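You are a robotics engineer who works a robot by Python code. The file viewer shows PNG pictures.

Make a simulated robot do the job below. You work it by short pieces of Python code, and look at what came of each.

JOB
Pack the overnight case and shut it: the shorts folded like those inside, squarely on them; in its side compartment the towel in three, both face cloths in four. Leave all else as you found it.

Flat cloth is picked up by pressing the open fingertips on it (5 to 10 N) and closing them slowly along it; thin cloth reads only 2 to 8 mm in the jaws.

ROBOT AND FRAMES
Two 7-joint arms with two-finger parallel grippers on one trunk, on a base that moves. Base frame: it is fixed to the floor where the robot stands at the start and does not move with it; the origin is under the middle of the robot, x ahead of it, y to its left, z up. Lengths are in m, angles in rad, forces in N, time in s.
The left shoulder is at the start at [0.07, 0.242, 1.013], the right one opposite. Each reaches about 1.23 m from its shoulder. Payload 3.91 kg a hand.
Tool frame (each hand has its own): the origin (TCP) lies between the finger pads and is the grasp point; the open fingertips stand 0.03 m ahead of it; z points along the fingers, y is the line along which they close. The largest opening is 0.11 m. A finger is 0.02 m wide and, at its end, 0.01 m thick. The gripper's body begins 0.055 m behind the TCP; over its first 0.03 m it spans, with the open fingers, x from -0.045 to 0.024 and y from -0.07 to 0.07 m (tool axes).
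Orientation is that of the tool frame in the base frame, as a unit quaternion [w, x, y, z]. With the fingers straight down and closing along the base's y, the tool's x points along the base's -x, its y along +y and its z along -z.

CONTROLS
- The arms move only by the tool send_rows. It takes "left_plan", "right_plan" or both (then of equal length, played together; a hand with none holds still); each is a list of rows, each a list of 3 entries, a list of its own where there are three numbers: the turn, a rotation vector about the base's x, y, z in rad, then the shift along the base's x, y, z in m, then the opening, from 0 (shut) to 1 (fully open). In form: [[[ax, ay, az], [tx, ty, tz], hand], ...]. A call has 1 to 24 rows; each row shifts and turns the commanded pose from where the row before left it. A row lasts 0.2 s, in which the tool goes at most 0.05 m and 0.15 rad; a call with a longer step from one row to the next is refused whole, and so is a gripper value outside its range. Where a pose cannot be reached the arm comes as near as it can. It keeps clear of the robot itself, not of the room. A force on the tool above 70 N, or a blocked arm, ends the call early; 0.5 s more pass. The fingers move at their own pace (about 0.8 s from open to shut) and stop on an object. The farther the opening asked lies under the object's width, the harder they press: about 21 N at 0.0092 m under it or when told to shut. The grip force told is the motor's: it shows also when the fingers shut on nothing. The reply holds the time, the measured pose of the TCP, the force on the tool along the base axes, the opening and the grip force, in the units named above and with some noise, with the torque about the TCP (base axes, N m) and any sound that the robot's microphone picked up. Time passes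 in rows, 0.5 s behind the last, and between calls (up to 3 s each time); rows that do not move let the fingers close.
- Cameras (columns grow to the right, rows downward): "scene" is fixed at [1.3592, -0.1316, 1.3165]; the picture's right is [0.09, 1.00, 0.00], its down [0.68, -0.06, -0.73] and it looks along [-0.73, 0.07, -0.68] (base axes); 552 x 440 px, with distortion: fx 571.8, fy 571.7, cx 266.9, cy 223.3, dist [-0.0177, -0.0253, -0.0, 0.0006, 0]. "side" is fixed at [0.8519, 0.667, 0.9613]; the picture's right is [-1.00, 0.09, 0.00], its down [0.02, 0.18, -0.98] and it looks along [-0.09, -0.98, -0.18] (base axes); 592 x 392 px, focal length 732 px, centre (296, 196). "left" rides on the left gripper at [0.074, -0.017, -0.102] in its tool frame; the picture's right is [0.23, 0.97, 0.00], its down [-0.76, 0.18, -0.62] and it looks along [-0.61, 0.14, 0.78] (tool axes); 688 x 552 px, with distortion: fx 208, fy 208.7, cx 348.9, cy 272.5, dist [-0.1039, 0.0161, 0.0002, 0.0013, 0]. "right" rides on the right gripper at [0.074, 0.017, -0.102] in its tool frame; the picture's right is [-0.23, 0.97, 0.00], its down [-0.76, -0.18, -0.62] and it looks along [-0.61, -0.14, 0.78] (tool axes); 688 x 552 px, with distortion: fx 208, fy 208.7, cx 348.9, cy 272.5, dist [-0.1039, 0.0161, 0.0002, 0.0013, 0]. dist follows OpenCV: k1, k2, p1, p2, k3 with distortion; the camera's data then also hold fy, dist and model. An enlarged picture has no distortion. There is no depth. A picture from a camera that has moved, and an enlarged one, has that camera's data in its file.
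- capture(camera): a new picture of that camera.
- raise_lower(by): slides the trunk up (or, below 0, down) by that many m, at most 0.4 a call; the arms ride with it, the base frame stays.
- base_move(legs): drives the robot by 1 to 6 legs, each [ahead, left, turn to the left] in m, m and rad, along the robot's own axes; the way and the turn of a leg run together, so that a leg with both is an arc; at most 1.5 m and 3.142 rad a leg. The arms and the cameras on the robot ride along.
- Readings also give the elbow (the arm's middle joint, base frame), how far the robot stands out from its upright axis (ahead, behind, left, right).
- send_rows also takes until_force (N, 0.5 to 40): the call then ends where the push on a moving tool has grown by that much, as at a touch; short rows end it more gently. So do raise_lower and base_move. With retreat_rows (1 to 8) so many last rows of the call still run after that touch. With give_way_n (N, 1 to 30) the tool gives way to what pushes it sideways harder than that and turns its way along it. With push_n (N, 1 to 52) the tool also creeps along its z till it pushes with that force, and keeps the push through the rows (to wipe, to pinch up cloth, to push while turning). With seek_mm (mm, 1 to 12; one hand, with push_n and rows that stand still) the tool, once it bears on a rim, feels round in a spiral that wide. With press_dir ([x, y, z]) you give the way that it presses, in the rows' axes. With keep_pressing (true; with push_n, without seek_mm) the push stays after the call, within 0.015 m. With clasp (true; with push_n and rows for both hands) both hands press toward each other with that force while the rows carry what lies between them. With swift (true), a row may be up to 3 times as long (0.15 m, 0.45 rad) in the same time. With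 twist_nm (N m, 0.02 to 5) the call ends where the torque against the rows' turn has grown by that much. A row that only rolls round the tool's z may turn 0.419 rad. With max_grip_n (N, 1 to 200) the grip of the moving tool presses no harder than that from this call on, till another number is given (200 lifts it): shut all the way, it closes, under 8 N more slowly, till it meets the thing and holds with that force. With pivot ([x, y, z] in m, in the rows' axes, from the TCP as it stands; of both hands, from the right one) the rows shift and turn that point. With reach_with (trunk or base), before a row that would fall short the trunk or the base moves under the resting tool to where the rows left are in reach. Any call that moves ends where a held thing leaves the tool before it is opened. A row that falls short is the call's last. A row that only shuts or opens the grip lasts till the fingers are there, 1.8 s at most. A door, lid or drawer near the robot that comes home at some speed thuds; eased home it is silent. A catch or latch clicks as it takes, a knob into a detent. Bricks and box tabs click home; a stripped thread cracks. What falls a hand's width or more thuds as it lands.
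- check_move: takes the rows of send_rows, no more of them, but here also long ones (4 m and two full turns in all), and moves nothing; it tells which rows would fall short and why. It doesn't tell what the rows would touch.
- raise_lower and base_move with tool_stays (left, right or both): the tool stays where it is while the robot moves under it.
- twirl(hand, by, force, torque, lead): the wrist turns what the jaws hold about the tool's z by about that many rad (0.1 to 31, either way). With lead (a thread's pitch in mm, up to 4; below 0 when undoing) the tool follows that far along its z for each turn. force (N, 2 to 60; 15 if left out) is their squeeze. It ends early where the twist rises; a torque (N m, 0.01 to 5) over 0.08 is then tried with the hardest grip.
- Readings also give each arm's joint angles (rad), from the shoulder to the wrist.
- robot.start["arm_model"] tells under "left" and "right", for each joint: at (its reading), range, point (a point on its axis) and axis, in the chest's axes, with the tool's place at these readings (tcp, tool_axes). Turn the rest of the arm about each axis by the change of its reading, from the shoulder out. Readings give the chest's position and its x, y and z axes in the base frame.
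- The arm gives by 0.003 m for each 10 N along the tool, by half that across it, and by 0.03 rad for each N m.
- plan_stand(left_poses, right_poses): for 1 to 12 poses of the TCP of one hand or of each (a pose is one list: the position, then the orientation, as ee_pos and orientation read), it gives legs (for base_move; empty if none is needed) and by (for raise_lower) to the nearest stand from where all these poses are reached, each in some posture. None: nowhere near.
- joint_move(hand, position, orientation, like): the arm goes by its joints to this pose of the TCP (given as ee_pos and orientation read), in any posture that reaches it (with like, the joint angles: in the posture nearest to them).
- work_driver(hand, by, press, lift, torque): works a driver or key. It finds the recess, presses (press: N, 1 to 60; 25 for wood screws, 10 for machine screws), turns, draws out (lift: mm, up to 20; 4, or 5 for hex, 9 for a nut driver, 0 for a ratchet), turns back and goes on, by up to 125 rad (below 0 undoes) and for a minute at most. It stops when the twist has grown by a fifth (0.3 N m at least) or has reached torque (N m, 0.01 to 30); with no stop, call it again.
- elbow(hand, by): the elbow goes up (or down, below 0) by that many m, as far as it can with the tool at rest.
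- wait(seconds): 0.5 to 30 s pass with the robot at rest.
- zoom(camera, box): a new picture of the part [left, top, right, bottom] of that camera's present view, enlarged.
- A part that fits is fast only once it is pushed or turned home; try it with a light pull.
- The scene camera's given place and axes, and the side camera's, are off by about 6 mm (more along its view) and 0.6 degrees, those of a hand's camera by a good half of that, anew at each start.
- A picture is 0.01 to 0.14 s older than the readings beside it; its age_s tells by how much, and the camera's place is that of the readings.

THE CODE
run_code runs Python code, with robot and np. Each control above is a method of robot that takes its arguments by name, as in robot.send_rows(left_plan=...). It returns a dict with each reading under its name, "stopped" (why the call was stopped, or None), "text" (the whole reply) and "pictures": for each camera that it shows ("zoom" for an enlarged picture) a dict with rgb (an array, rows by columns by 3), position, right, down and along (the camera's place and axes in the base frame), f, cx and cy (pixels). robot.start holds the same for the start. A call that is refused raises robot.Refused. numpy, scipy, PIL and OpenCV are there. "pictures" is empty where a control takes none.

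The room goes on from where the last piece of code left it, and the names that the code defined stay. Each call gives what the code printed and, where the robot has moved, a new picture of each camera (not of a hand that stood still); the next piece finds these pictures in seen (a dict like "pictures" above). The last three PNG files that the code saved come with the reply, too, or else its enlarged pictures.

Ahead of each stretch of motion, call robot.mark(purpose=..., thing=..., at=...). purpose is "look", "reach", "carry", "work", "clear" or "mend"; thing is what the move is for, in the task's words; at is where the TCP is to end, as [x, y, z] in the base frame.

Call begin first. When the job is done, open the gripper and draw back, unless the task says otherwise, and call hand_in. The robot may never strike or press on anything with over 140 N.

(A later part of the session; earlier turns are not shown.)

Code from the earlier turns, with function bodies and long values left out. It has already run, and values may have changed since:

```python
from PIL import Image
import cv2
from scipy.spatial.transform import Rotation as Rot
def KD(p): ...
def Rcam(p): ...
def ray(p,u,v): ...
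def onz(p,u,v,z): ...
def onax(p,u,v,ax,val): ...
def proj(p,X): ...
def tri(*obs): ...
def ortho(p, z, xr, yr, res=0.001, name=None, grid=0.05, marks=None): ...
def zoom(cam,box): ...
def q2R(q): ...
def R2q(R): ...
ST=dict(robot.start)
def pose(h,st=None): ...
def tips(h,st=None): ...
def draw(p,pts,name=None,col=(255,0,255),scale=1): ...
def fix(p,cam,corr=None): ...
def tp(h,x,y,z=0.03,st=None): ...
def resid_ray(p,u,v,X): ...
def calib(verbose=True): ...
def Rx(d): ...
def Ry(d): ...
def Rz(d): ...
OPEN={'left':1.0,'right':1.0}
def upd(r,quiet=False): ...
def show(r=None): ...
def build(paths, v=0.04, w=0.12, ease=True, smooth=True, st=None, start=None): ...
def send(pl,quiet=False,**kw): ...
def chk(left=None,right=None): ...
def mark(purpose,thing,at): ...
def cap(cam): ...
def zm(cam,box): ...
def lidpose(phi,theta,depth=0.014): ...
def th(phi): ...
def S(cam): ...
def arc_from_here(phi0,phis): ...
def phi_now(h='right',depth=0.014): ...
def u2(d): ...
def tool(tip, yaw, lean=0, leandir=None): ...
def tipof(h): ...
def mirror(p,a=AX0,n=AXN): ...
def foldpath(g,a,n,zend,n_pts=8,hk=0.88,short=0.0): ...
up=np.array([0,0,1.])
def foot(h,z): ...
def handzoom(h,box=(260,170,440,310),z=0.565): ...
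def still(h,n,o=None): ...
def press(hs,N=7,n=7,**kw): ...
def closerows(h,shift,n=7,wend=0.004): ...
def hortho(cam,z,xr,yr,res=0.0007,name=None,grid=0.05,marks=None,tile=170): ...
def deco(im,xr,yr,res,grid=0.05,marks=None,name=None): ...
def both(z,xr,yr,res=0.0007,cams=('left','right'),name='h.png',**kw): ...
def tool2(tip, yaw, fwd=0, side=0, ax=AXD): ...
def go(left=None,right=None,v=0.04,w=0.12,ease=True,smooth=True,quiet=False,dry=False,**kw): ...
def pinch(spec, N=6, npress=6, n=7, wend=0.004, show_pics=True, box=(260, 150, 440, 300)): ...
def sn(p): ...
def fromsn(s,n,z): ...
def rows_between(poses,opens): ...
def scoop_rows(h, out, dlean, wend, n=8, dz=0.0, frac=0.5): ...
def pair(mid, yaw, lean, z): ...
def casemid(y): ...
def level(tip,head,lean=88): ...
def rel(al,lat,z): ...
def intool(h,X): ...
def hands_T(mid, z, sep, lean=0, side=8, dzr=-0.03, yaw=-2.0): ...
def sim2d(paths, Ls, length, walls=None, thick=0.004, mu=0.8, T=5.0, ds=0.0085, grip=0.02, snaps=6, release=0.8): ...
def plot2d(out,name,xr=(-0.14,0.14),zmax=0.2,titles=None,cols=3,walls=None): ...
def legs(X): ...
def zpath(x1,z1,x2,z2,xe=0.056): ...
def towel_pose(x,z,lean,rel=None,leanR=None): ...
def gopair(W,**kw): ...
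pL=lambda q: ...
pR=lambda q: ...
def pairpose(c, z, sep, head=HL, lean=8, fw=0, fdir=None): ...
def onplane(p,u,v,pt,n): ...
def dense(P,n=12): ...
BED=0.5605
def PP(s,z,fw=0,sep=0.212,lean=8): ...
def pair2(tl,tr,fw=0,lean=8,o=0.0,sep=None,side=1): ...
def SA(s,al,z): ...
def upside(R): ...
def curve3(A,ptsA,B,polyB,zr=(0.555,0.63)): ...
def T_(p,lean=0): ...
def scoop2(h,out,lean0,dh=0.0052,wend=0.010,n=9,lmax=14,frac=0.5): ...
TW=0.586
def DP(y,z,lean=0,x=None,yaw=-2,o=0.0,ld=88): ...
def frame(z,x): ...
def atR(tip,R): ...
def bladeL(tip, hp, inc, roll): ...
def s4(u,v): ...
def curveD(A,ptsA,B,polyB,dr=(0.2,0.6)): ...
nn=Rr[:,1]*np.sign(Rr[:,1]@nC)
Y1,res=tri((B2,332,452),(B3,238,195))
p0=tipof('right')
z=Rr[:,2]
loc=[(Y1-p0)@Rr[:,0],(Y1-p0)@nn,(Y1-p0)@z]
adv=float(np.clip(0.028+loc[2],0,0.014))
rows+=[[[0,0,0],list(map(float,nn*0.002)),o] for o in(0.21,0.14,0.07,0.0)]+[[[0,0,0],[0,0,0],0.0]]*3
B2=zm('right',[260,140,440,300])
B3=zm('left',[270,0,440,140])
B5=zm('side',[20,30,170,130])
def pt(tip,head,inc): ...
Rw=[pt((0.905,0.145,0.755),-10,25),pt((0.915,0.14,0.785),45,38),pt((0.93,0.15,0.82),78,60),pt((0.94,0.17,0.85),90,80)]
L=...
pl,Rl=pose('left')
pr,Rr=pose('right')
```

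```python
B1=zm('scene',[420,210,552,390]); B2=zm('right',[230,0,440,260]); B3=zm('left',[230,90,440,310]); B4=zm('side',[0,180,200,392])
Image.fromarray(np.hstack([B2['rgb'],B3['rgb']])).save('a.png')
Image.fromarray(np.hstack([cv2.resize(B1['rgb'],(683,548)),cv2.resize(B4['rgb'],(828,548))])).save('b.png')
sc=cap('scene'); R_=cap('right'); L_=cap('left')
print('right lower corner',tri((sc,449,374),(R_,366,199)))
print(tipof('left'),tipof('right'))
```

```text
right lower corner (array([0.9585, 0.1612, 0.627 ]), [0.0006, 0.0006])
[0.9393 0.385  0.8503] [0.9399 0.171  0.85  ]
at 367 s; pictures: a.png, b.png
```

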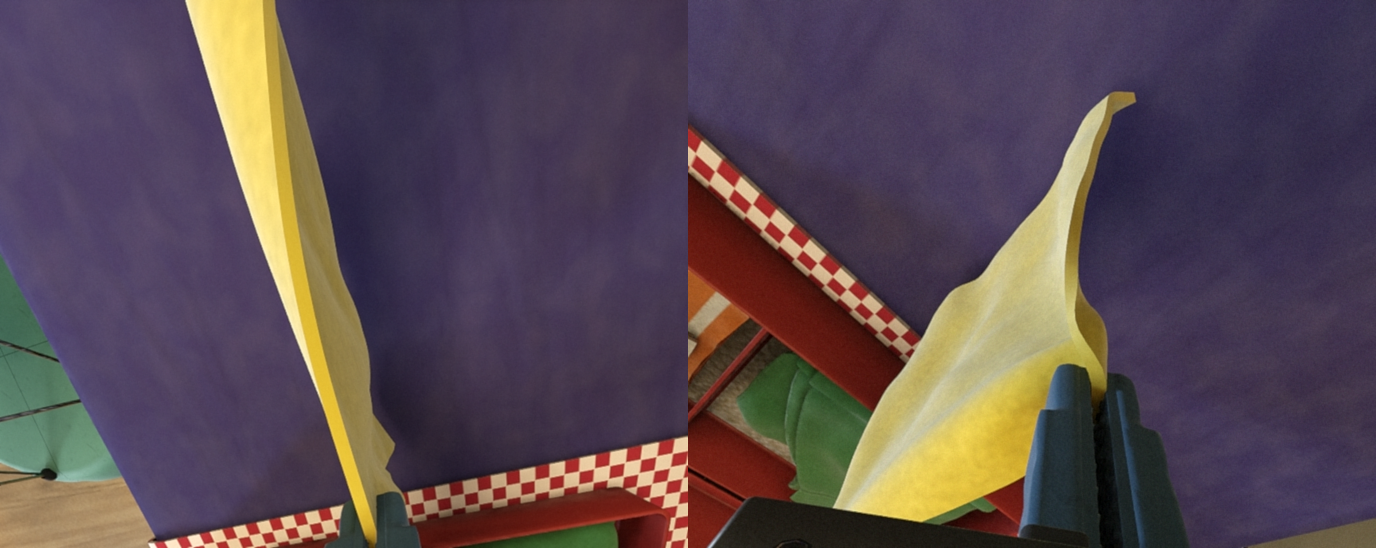

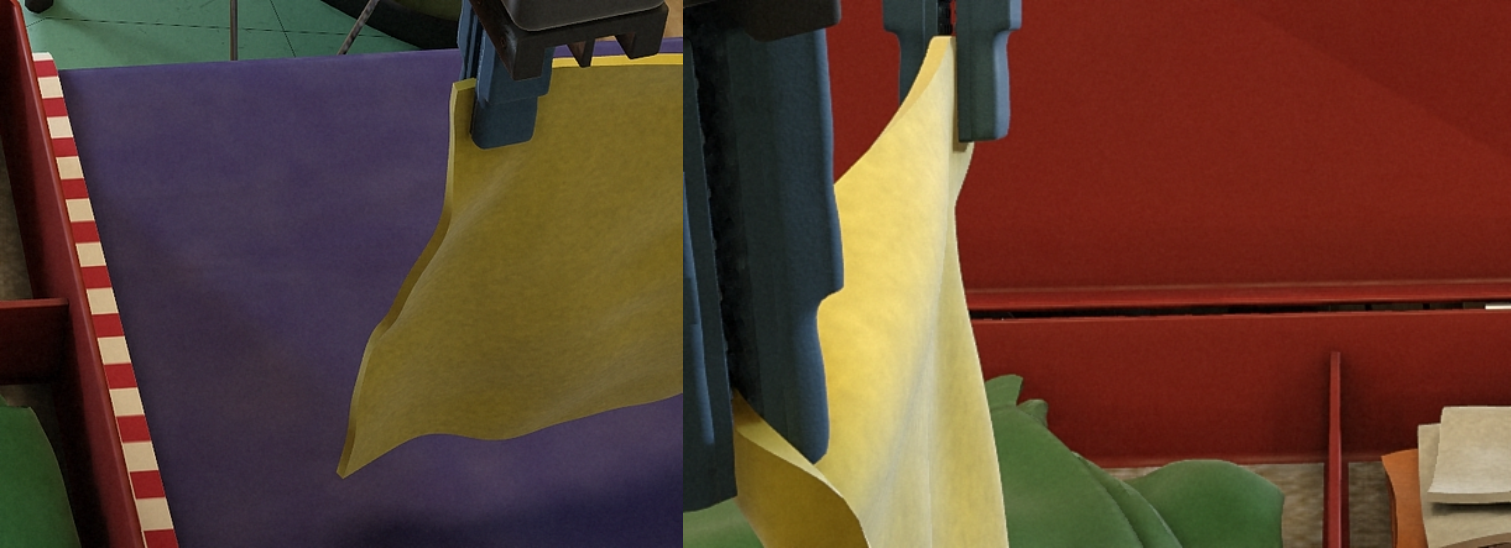

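```python
_,RL0=pose('left'); _,RR0=pose('right')
HY=86; ay=u2(HY); dy=u2(HY-90); FY=np.array([0.945,0.275,0])
def leanR(R,deg,head): return Rot.from_rotvec(np.cross(up,u2(head))*np.radians(deg)).as_matrix()@R
def YP(s,z,fw=0,sep=0.221,sl=None,sr=None,zl=0.0):
    tl=FY+dy*(s if sl is None else sl)+ay*sep/2+up*(BED+z+zl); tr=FY+dy*(s if sr is None else sr)-ay*sep/2+up*(BED+z)
    return [(*atR(tl,leanR(RL0,fw,HY+90)),0.0),(*atR(tr,leanR(Rz(HY-90)@RR0,fw,HY+90)),0.0)]
B=[YP(-0.012,0.25,zl=0.005),YP(0.0,0.226,zl=0.008),YP(0.035,0.21,zl=0.008),YP(0.06,0.19,zl=0.008),YP(0.115,0.125,zl=0.008)]
C=[YP(0.112,0.105,5),YP(0.085,0.07,18),YP(0.05,0.038,28),YP(0.027,0.018,35)]
gopair(B+C,dry=True)
mark('work','fold the yellow face cloth in half',B[-1][0][0])
r=gopair(B,v=0.018)
both(0.563,(0.85,1.15),(0.08,0.47),res=0.0006,cams=('left','right'),name='h.png')
hortho('scene',0.563,(0.85,1.15),(0.08,0.47),res=0.0006,name='a.png')
```

```text
rows 12 CHECK: every row is in reach
t=370.7 stopped=None
 left: p=[1.0674, 0.3843, 0.7216] F=[0.2, -0.5, 0.1] w=0.003 g=13.0
 right: p=[1.0529, 0.1505, 0.7151] F=[0.3, 1.0, 0.3] w=0.003 g=17.9
  > left joints allow a turn about the tool's z of: [0.175, -5.76]
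  > right joints allow a turn about the tool's z of: [4.189, -1.745]
at 371 s; pictures: scene, right, left, side, h.png, a.png
```

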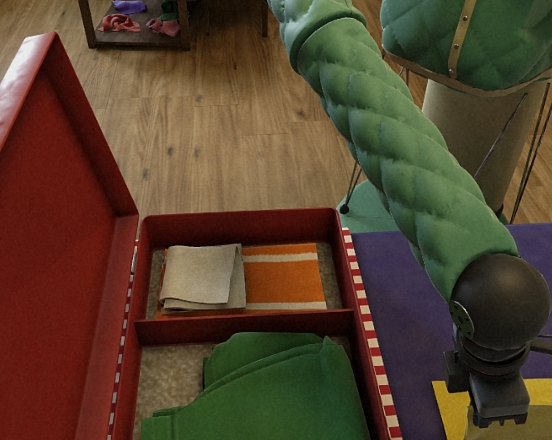

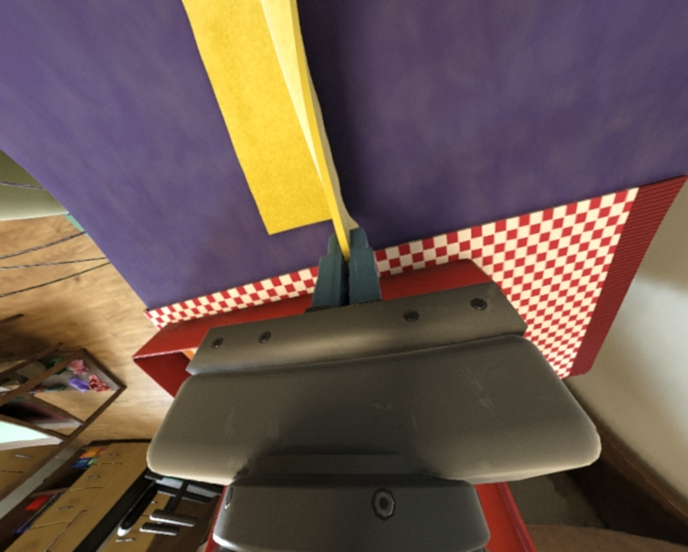

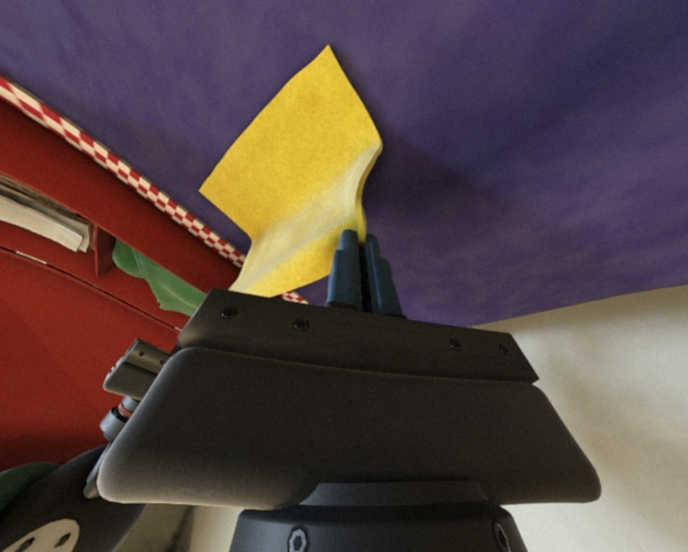

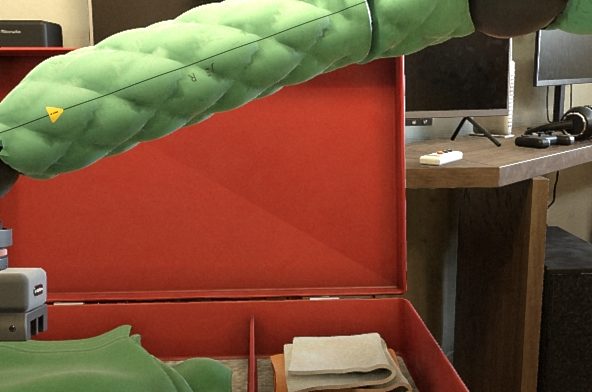

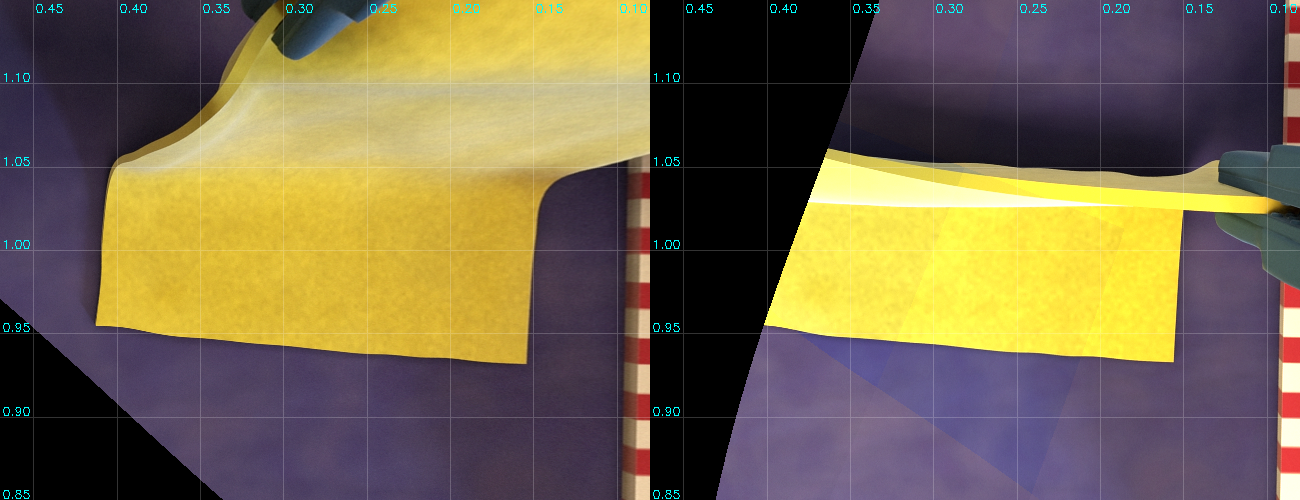

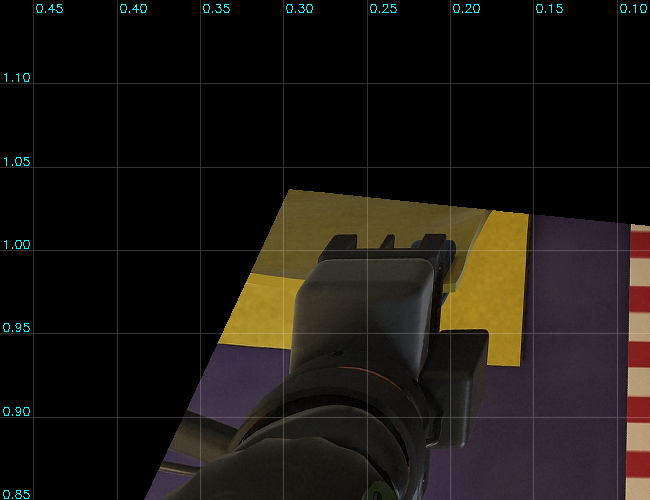

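```python
def YQ(tl,tr,z,fw): return [(*atR([tl[0],tl[1],BED+z],leanR(RL0,fw,HY+90)),0.0),(*atR([tr[0],tr[1],BED+z],leanR(Rz(HY-90)@RR0,fw,HY+90)),0.0)]
C=[YQ((1.066,0.381),(1.048,0.160),0.105,5),YQ((1.036,0.385),(1.02,0.164),0.07,18),YQ((1.0,0.389),(0.986,0.168),0.038,28),YQ((0.973,0.3915),(0.961,0.170),0.018,35)]
mark('work','fold the yellow face cloth in half',C[-1][0][0])
r=gopair(C,v=0.018,w=0.09)
both(0.566,(0.85,1.15),(0.08,0.47),res=0.0006,cams=('left','right'),name='h.png')
B1=zm('scene',[400,340,552,440]); Image.fromarray(B1['rgb']).save('a.png')
print(ST['left_elbow'],ST['left_joint angles']); print(robot.start['arm_model']['left'])
```

```text
t=377.0 stopped=None
 left: p=[0.9567, 0.3995, 0.6043] F=[1.1, -0.8, 2.9] w=0.0035 g=14.3
 right: p=[0.9431, 0.166, 0.6028] F=[1.5, 1.5, 0.0] w=0.003 g=17.4
  > left joints allow a turn about the tool's z of: [0.0, 0.0]
  > right joints allow a turn about the tool's z of: [4.363, -1.571]
[0.845, 0.908, 0.965] [1.908, 1.716, -2.546, 2.367, -2.871, 1.042, -2.114]
{'at': [1.32156, 0.75468, -1.18525, 1.76697, -1.7181, 1.80711, -2.18288], 'range': [[-1.15192, 2.96706], [-0.40143, 2.56563], [-2.56563, 2.56563], [0.03491, 2.51327], [-2.86234, 2.86234], [-2.00713, 2.00713], [-3.00197, 3.00197]], 'point': [[0.0611, 0.1573, 0.0011], [0.0611, 0.2439, 0.0009], [0.1759, 0.355, -0.0274], [0.47, 0.5892, -0.0854], [0.5895, 0.4822, -0.0511], [0.7777, 0.2122, 0.032], [0.7787, 0.2121, -0.023]], 'axis': [[0.0, -1.0, 0.0014], [0.2381, 0.0014, 0.9712], [-0.7076, -0.6847, 0.1745], [0.0295, -0.2753, -0.9609], [-0.5546, 0.7953, -0.2449], [0.8183, 0.5747, 0.0132], [-0.0172, 0.0015, 0.9999]], 'slides': [False, False, False, False, False, False, False], 'tcp': [0.781, 0.2119, -0.1579], 'tool_axes': [[-0.9999, 0.0, -0.0172], [0.0, 1.0, -0.0015], [0.0172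, -0.0015, -0.9999]]}
at 377 s; pictures: scene, right, left, side, h.png, a.png
```

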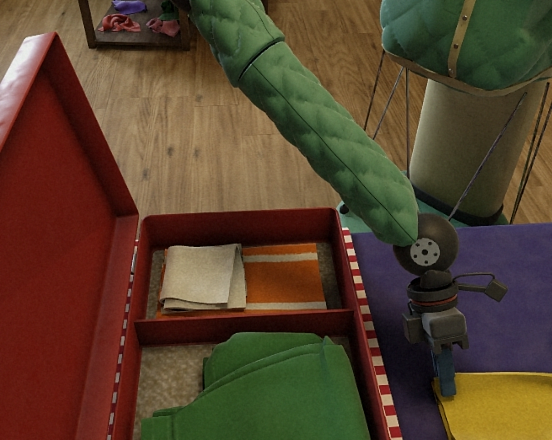

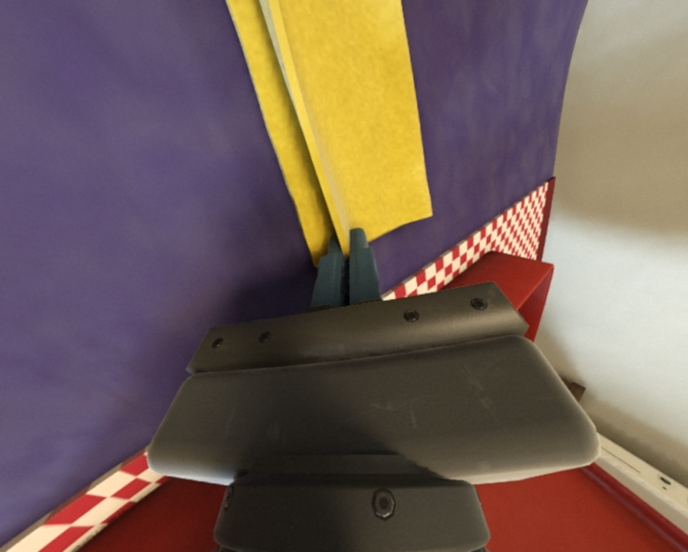

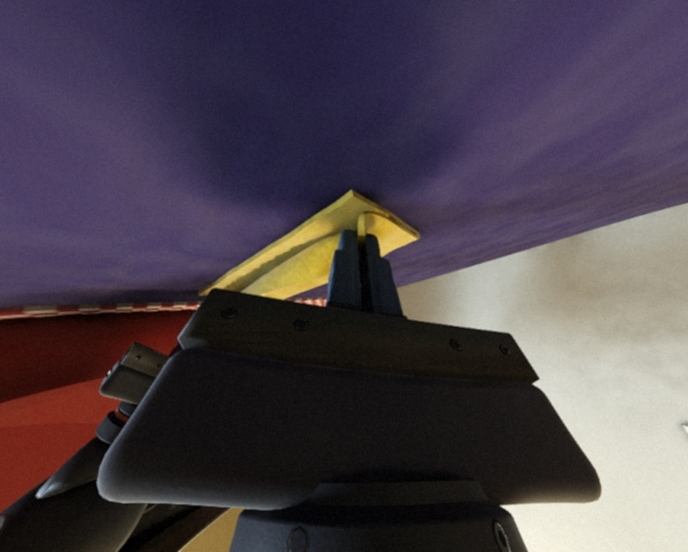

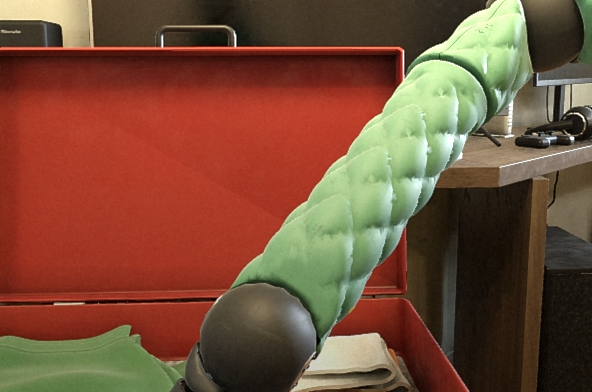

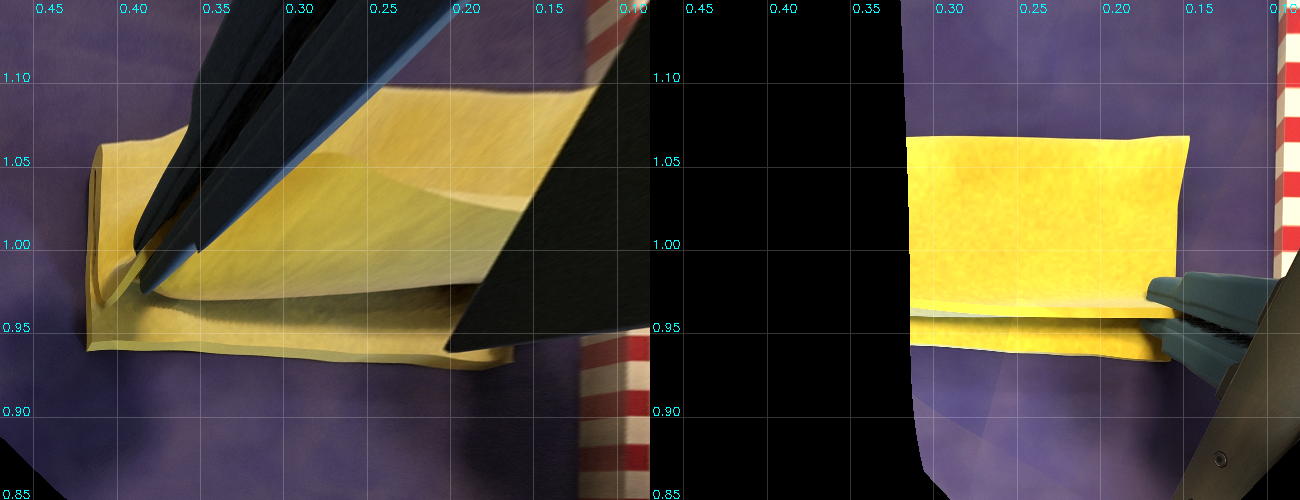

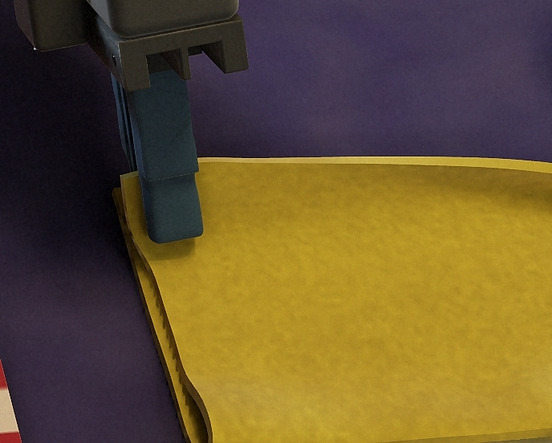

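```python
pl,Rl=pose('left'); pr,Rr=pose('right')
mark('clear','yellow face cloth',pr-Rr[:,2]*0.06)
pln={}
for h,(p,R) in(('left',(pl,Rl)),('right',(pr,Rr))):
    u=upside(R) if h=='right' else up
    pln[h+'_plan']=[[[0,0,0],list(map(float,u*0.002)),0.12],[[0,0,0],list(map(float,u*0.003)),0.22],[[0,0,0],list(map(float,u*0.002)),0.26],[[0,0,0],[0,0,0],0.26]]
r=send(pln,quiet=True)
pl,Rl=pose('left'); pr,Rr=pose('right'); tl=tipof('left')
L=[(*atR(tl+np.array([-0.008,0.006,0.04]),leanR(RL0,26,HY+90)),0.3),(*tool((0.99,0.392,0.655),-22,8,110),0.5),(*tool((1.008,0.388,0.64),-4,4.5,86),0.58)]
Rw=[(pr-Rr[:,2]*0.05,Rr,0.3),(*tool((0.76,0.14,0.745),-100,25,185),0.5),(*tool((0.53,0.08,0.77),-110,15,190),0.6)]
go(left=L,right=Rw,v=0.035,dry=True)
r=go(left=L,right=Rw,v=0.035)
hortho('left',0.567,(0.88,1.13),(0.1,0.47),res=0.0005,name='h.png')
B1=zm('scene',[400,340,552,440]); Image.fromarray(B1['rgb']).save('a.png')
```

```text
rows 16 CHECK: every row is in reach
t=383.4 stopped=None
 left: p=[1.0073, 0.3903, 0.6696] F=[0.3, -0.2, 0.4] w=0.0638 g=0.0
 right: p=[0.5223, 0.0791, 0.7988] F=[1.0, -0.2, 0.1] w=0.0661 g=0.1
  > left joints allow a turn about the tool's z of: [1.047, -4.712]
  > right joints allow a turn about the tool's z of: [3.142, -3.316]
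at 383 s; pictures: scene, right, left, side, h.png, a.png
```

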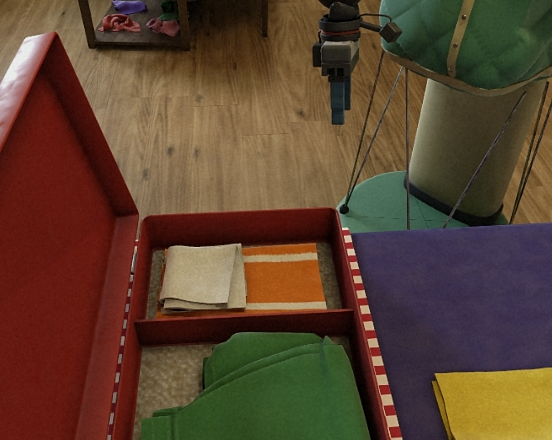

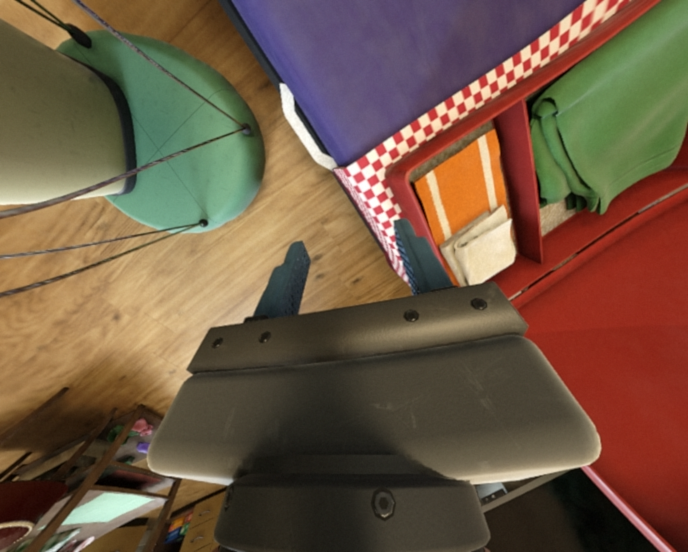

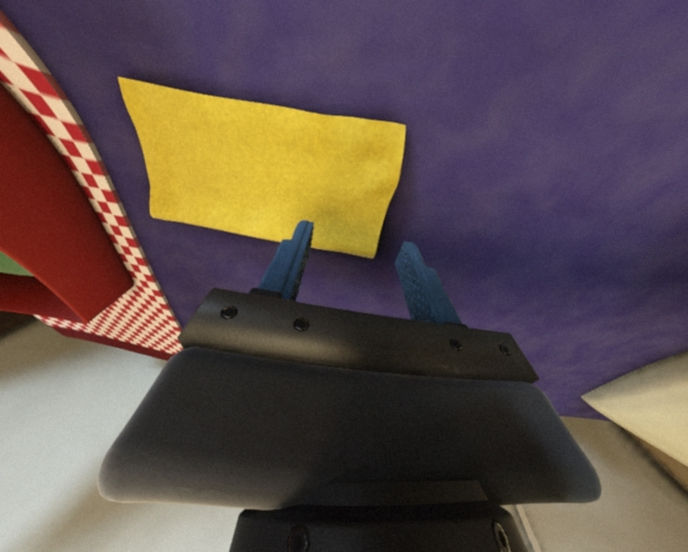

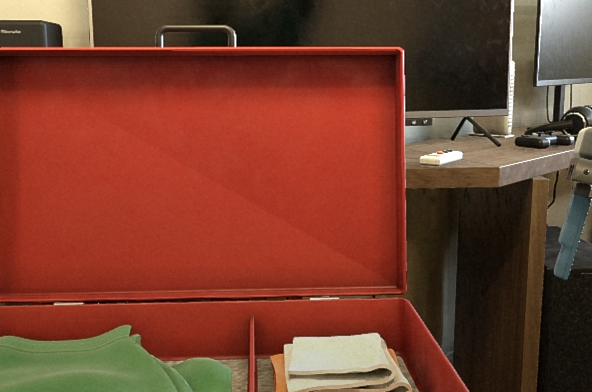

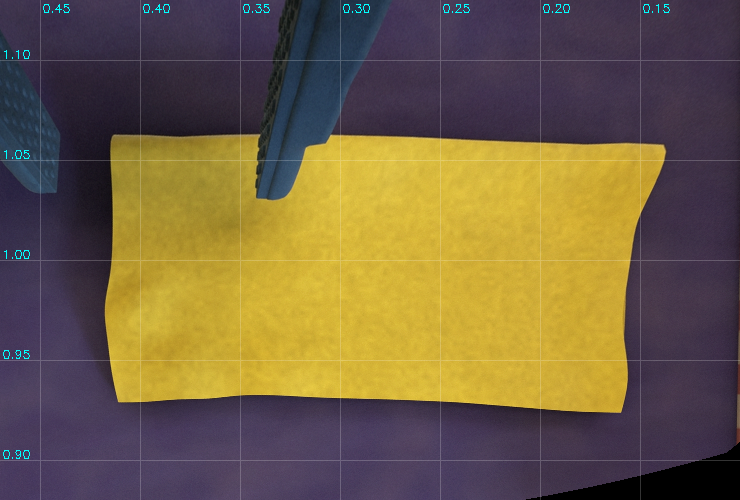

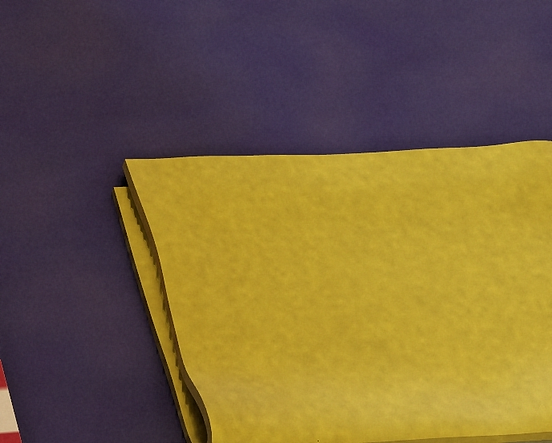

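```python
o89=u2(89); G=np.array([1.0,0.390,0])
L=[(*tool(G+up*0.595,-1,4.5,89),0.58),(*tool(G+up*0.571,-1,4.5,89),0.58)]
mark('reach','yellow face cloth',L[-1][0])
r=go(left=L,v=0.022)
Z=zm('left',[250,130,470,306]); Image.fromarray(draw(Z,foot('left',0.565))).save('h.png')
print(tips('left').round(4))
```

```text
t=385.5 stopped=None
 left: p=[1.0007, 0.3918, 0.6012] F=[0.5, 0.1, 0.1] w=0.0638 g=0.1
 right: p=[0.5224, 0.0791, 0.7989] F=[1.0, -0.1, 0.2] w=0.0661 g=0.1
  > left joints allow a turn about the tool's z of: [1.222, -4.712]
[[1.01   0.3574 0.5739]
 [1.0098 0.3474 0.5747]
 [0.99   0.3578 0.5738]
 [0.9898 0.3478 0.5746]
 [1.0113 0.421  0.5688]
 [1.0115 0.431  0.568 ]
 [0.9913 0.4214 0.5687]
 [0.9915 0.4314 0.5679]]
at 386 s; pictures: scene, left, side, h.png
```

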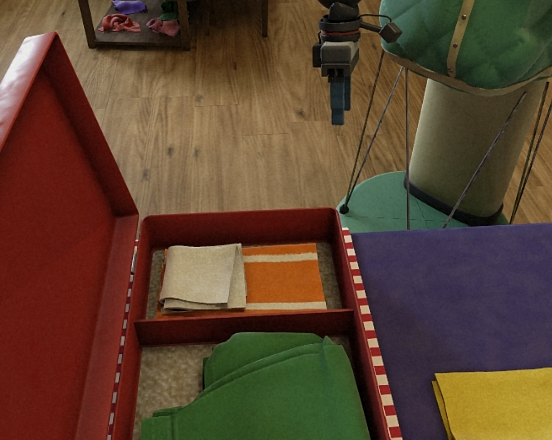

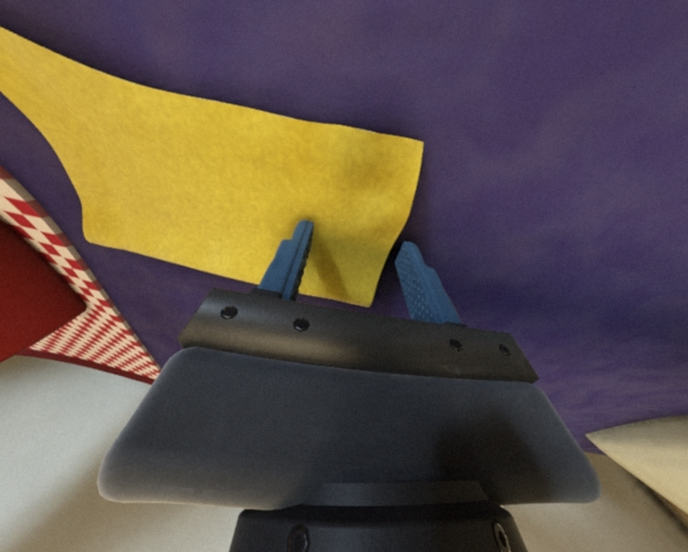

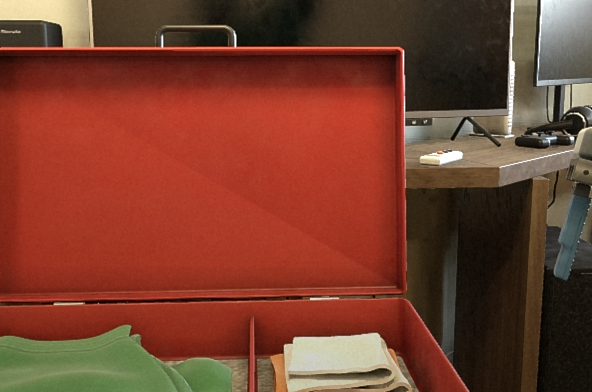

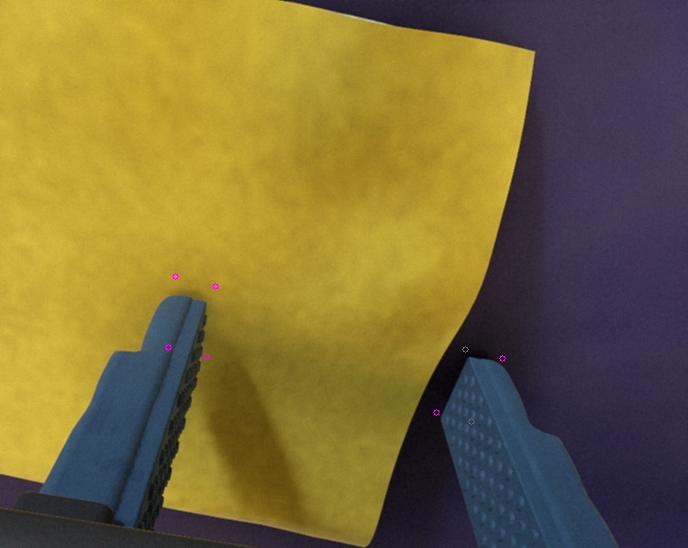

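```python
mark('reach','yellow face cloth',pose('left')[0]-up*0.006-o89*0.022)
rows=[[[0,0,0],[0,-0.0005,-0.0028],OPEN['left']]]*2+still('left',5)+scoop2('left',o89,4.5,wend=0.012)
r=send({'left_plan':rows},push_n=7)
print(tips('left').round(4))
Z=zm('left',[250,130,470,306]); Image.fromarray(Z['rgb']).save('h.png')
```

```text
t=389.7 stopped=None
 left: p=[1.0012, 0.3702, 0.5948] F=[1.1, 3.6, 6.3] w=0.0122 g=17.1
 right: p=[0.5224, 0.0792, 0.7989] F=[0.9, 0.0, 0.2] w=0.0661 g=0.0
  > left joints allow a turn about the tool's z of: [1.222, -4.712]
[[1.011  0.357  0.5671]
 [1.0108 0.3473 0.5694]
 [0.991  0.3574 0.567 ]
 [0.9908 0.3477 0.5694]
 [1.0112 0.3689 0.5642]
 [1.0114 0.3786 0.5619]
 [0.9913 0.3693 0.5642]
 [0.9915 0.379  0.5618]]
at 390 s; pictures: scene, left, side, h.png
```

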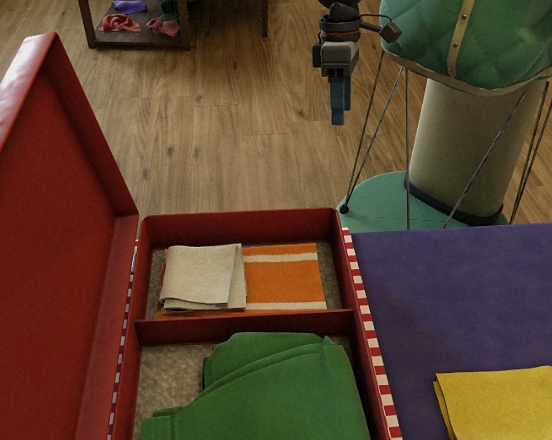

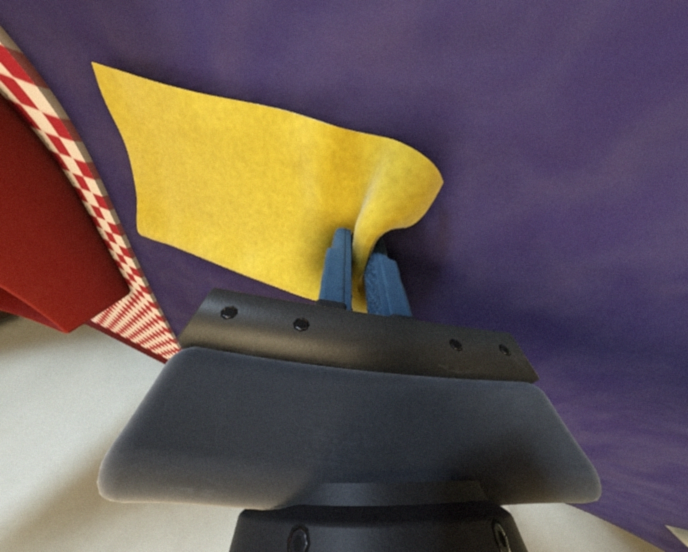

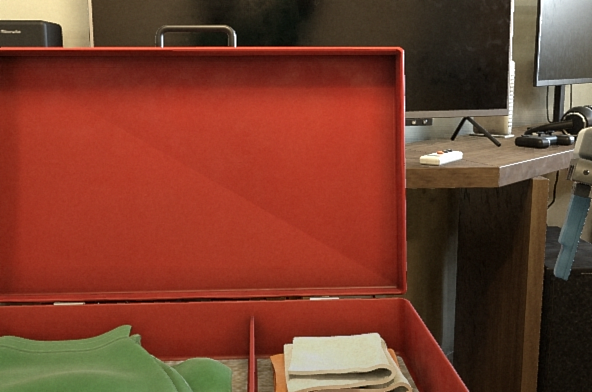

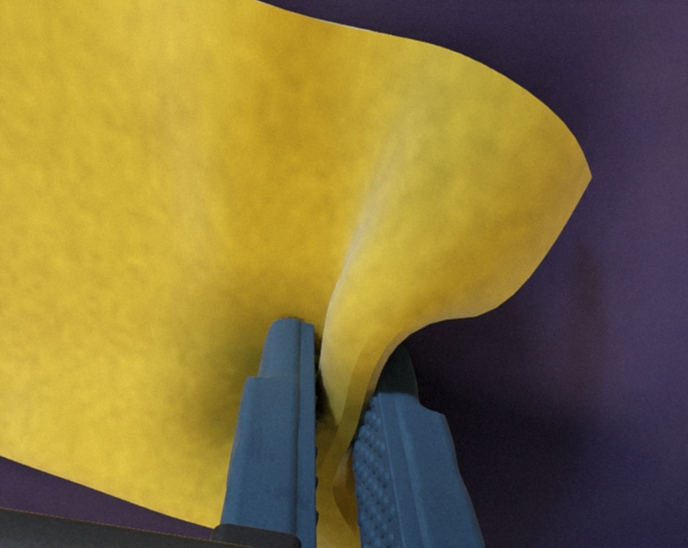

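```python
pl,Rl=pose('left')
L=[(pl+up*0.03-o89*0.006,Rl,0),(*tool((1.0,0.325,0.66),-1,6,89),0)]
mark('carry','yellow face cloth',tool((0.728,-0.11,0.85),-2)[0])
r=go(left=L,v=0.025)
Z=zm('left',[230,100,470,310]); Z2=zm('right',[300,0,560,120]); Image.fromarray(np.hstack([Z['rgb'],Z2['rgb']])).save('h.png')
```

```text
t=391.4 stopped=None
 left: p=[0.9999, 0.3273, 0.6869] F=[0.1, 0.1, -0.2] w=0.0088 g=19.5
 right: p=[0.5225, 0.0793, 0.799] F=[0.6, -0.1, 0.2] w=0.0661 g=0.0
  > left joints allow a turn about the tool's z of: [1.222, -4.538]
at 391 s; pictures: scene, left, side, h.png
```

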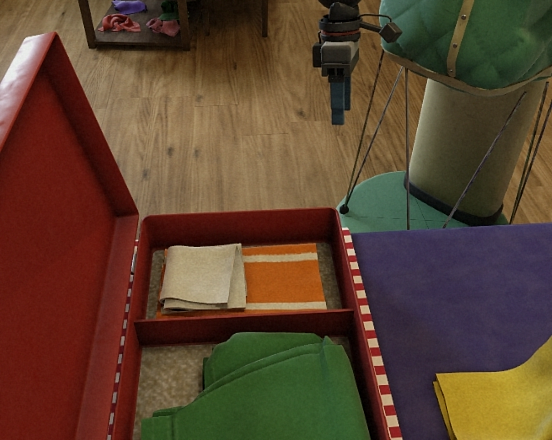

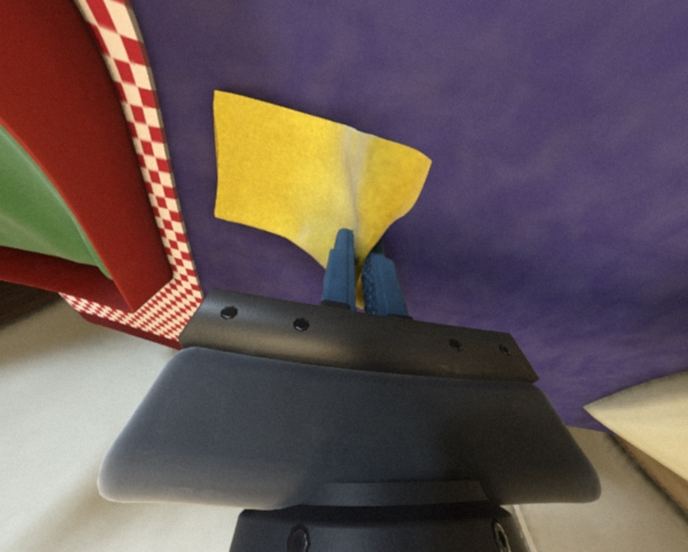

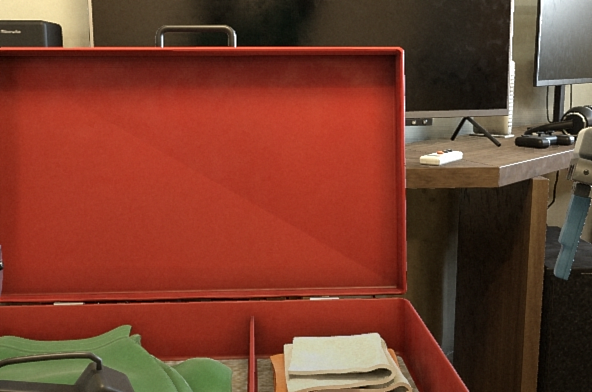

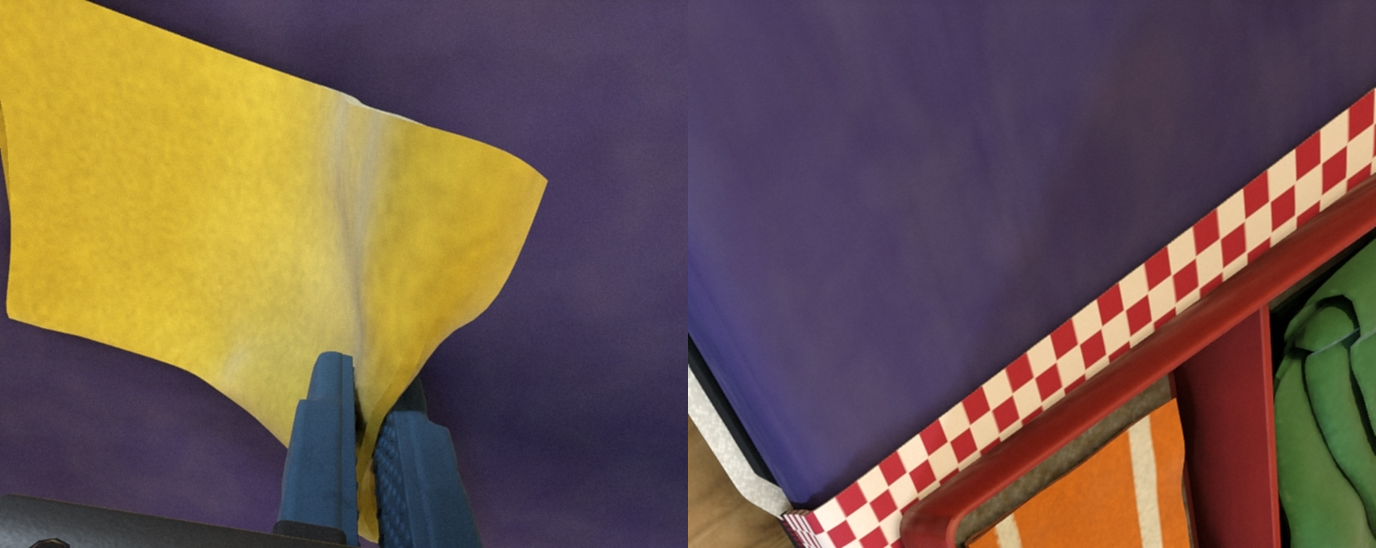

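```python
L=[(*tool((0.99,0.27,0.76),-1,3,89),0),(*tool((0.96,0.20,0.86),-2),0),(*tool((0.85,0.05,0.908),-2),0),(*tool((0.752,-0.075,0.90),-2),0),(*tool((0.73,-0.11,0.862),-2),0)]
r=go(left=L,v=0.03)
Z1=zm('scene',[130,110,380,330]); Z2=zm('side',[230,110,480,392])
Image.fromarray(cv2.resize(Z1['rgb'],None,fx=2,fy=2,interpolation=cv2.INTER_CUBIC)).save('a.png')
Image.fromarray(cv2.resize(Z2['rgb'],None,fx=2,fy=2,interpolation=cv2.INTER_CUBIC)).save('b.png')
```

```text
t=396.8 stopped=None
 left: p=[0.7296, -0.1105, 0.8918] F=[0.4, 0.0, 0.0] w=0.0086 g=18.8
 right: p=[0.5218, 0.0784, 0.7988] F=[0.8, 0.0, 0.0] w=0.0661 g=0.1
  > left joints allow a turn about the tool's z of: [1.92, -4.363]
at 397 s; pictures: scene, left, side, a.png, b.png
```

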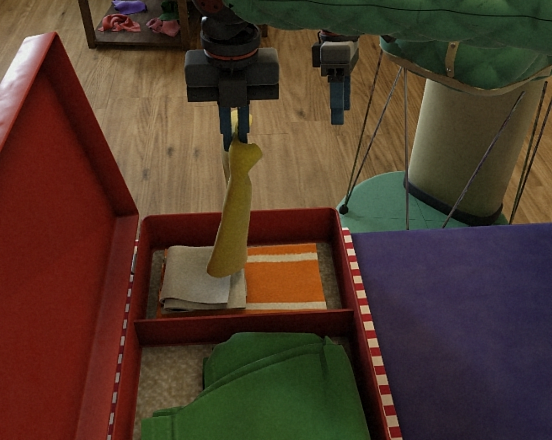

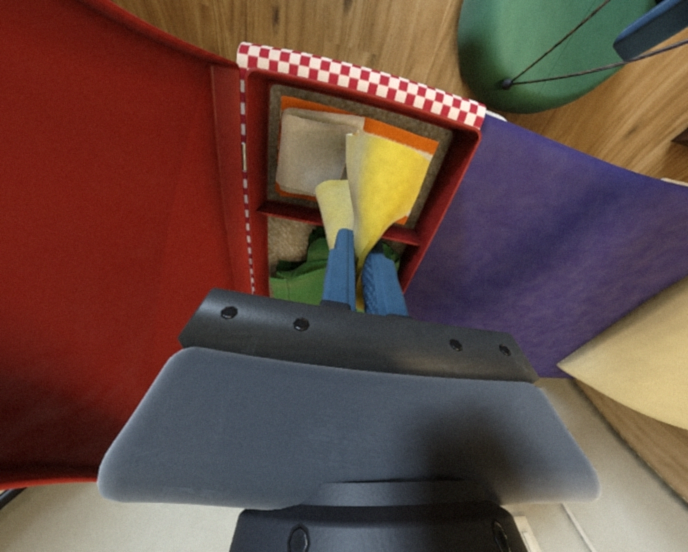

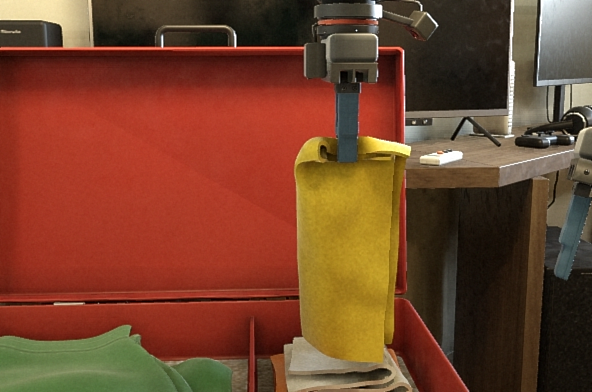

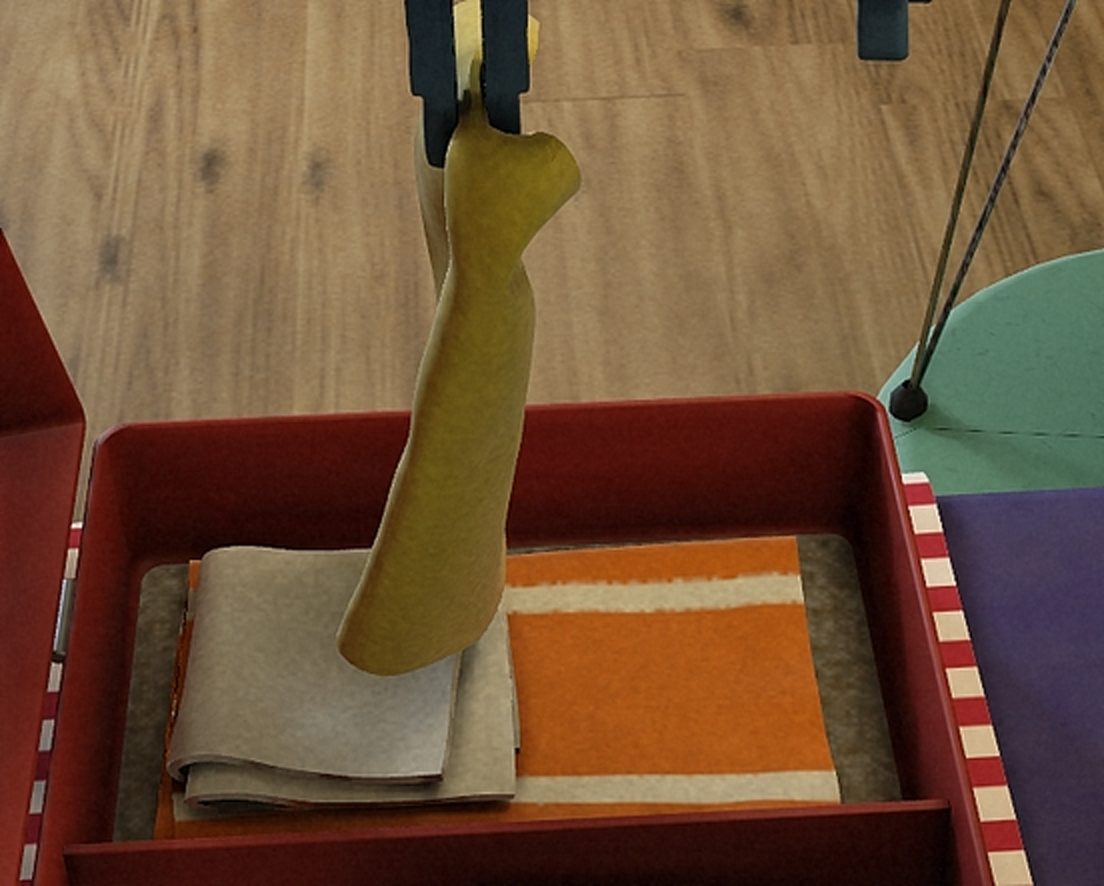

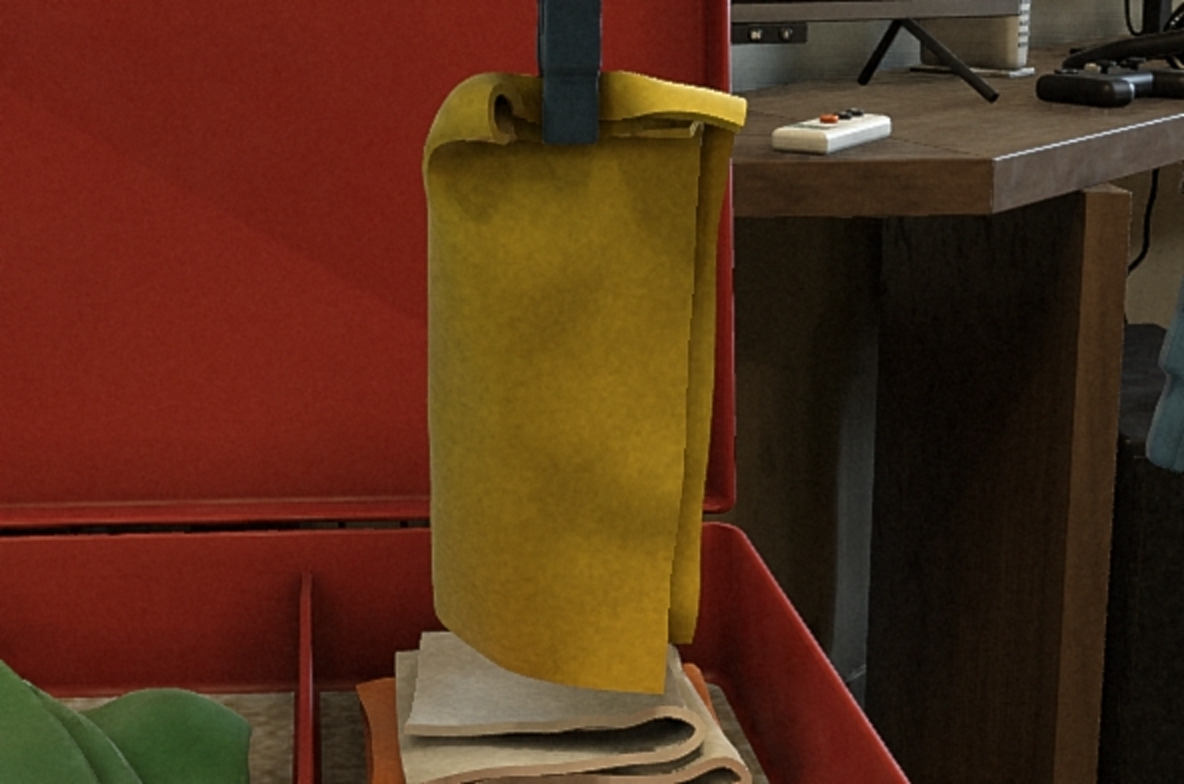

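```python
for uv,y in [((662,693),-0.115),((440,620),-0.14),((690,642),-0.15),((570,143),-0.11)]:
    print(uv,onplane(Z2,uv[0]/2,uv[1]/2,[0,y,0],np.array([0,1.,0])).round(3))
def DQ(y,z,lean=0,o=0.0): return (*tool((0.733+(y+0.11)*0.035,y,TW+z),-2,lean,268),o)
B=[DQ(-0.08,0.243),DQ(-0.062,0.216),DQ(-0.025,0.2),DQ(0.01,0.168,3),DQ(0.036,0.115,8)]
C=[DQ(0.026,0.085,15),DQ(0.003,0.058,26),DQ(-0.022,0.04,35),DQ(-0.047,0.028,40)]
go(left=B+C,dry=True)
mark('work','fold the yellow face cloth in four on the towel',B[-1][0])
r=go(left=B,v=0.018)
Z1=zm('scene',[130,150,380,350]); Image.fromarray(cv2.resize(Z1['rgb'],None,fx=2,fy=2,interpolation=cv2.INTER_CUBIC)).save('a.png')
both(0.592,(0.6,0.86),(-0.28,0.08),res=0.0006,cams=('left','scene'),name='h.png')
```

```text
(662, 693) [ 0.686 -0.115  0.629]
(440, 620) [ 0.776 -0.14   0.655]
(690, 642) [ 0.667 -0.15   0.637]
(570, 143) [ 0.728 -0.11   0.86 ]
rows 12 CHECK: every row is in reach
t=403.9 stopped=None
 left: p=[0.7385, 0.0331, 0.7306] F=[0.7, 0.1, 0.0] w=0.0086 g=18.8
 right: p=[0.5219, 0.0786, 0.7988] F=[0.5, 0.1, 0.1] w=0.0661 g=0.1
  > left joints allow a turn about the tool's z of: [1.92, -4.014]
at 404 s; pictures: scene, left, side, a.png, h.png
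```

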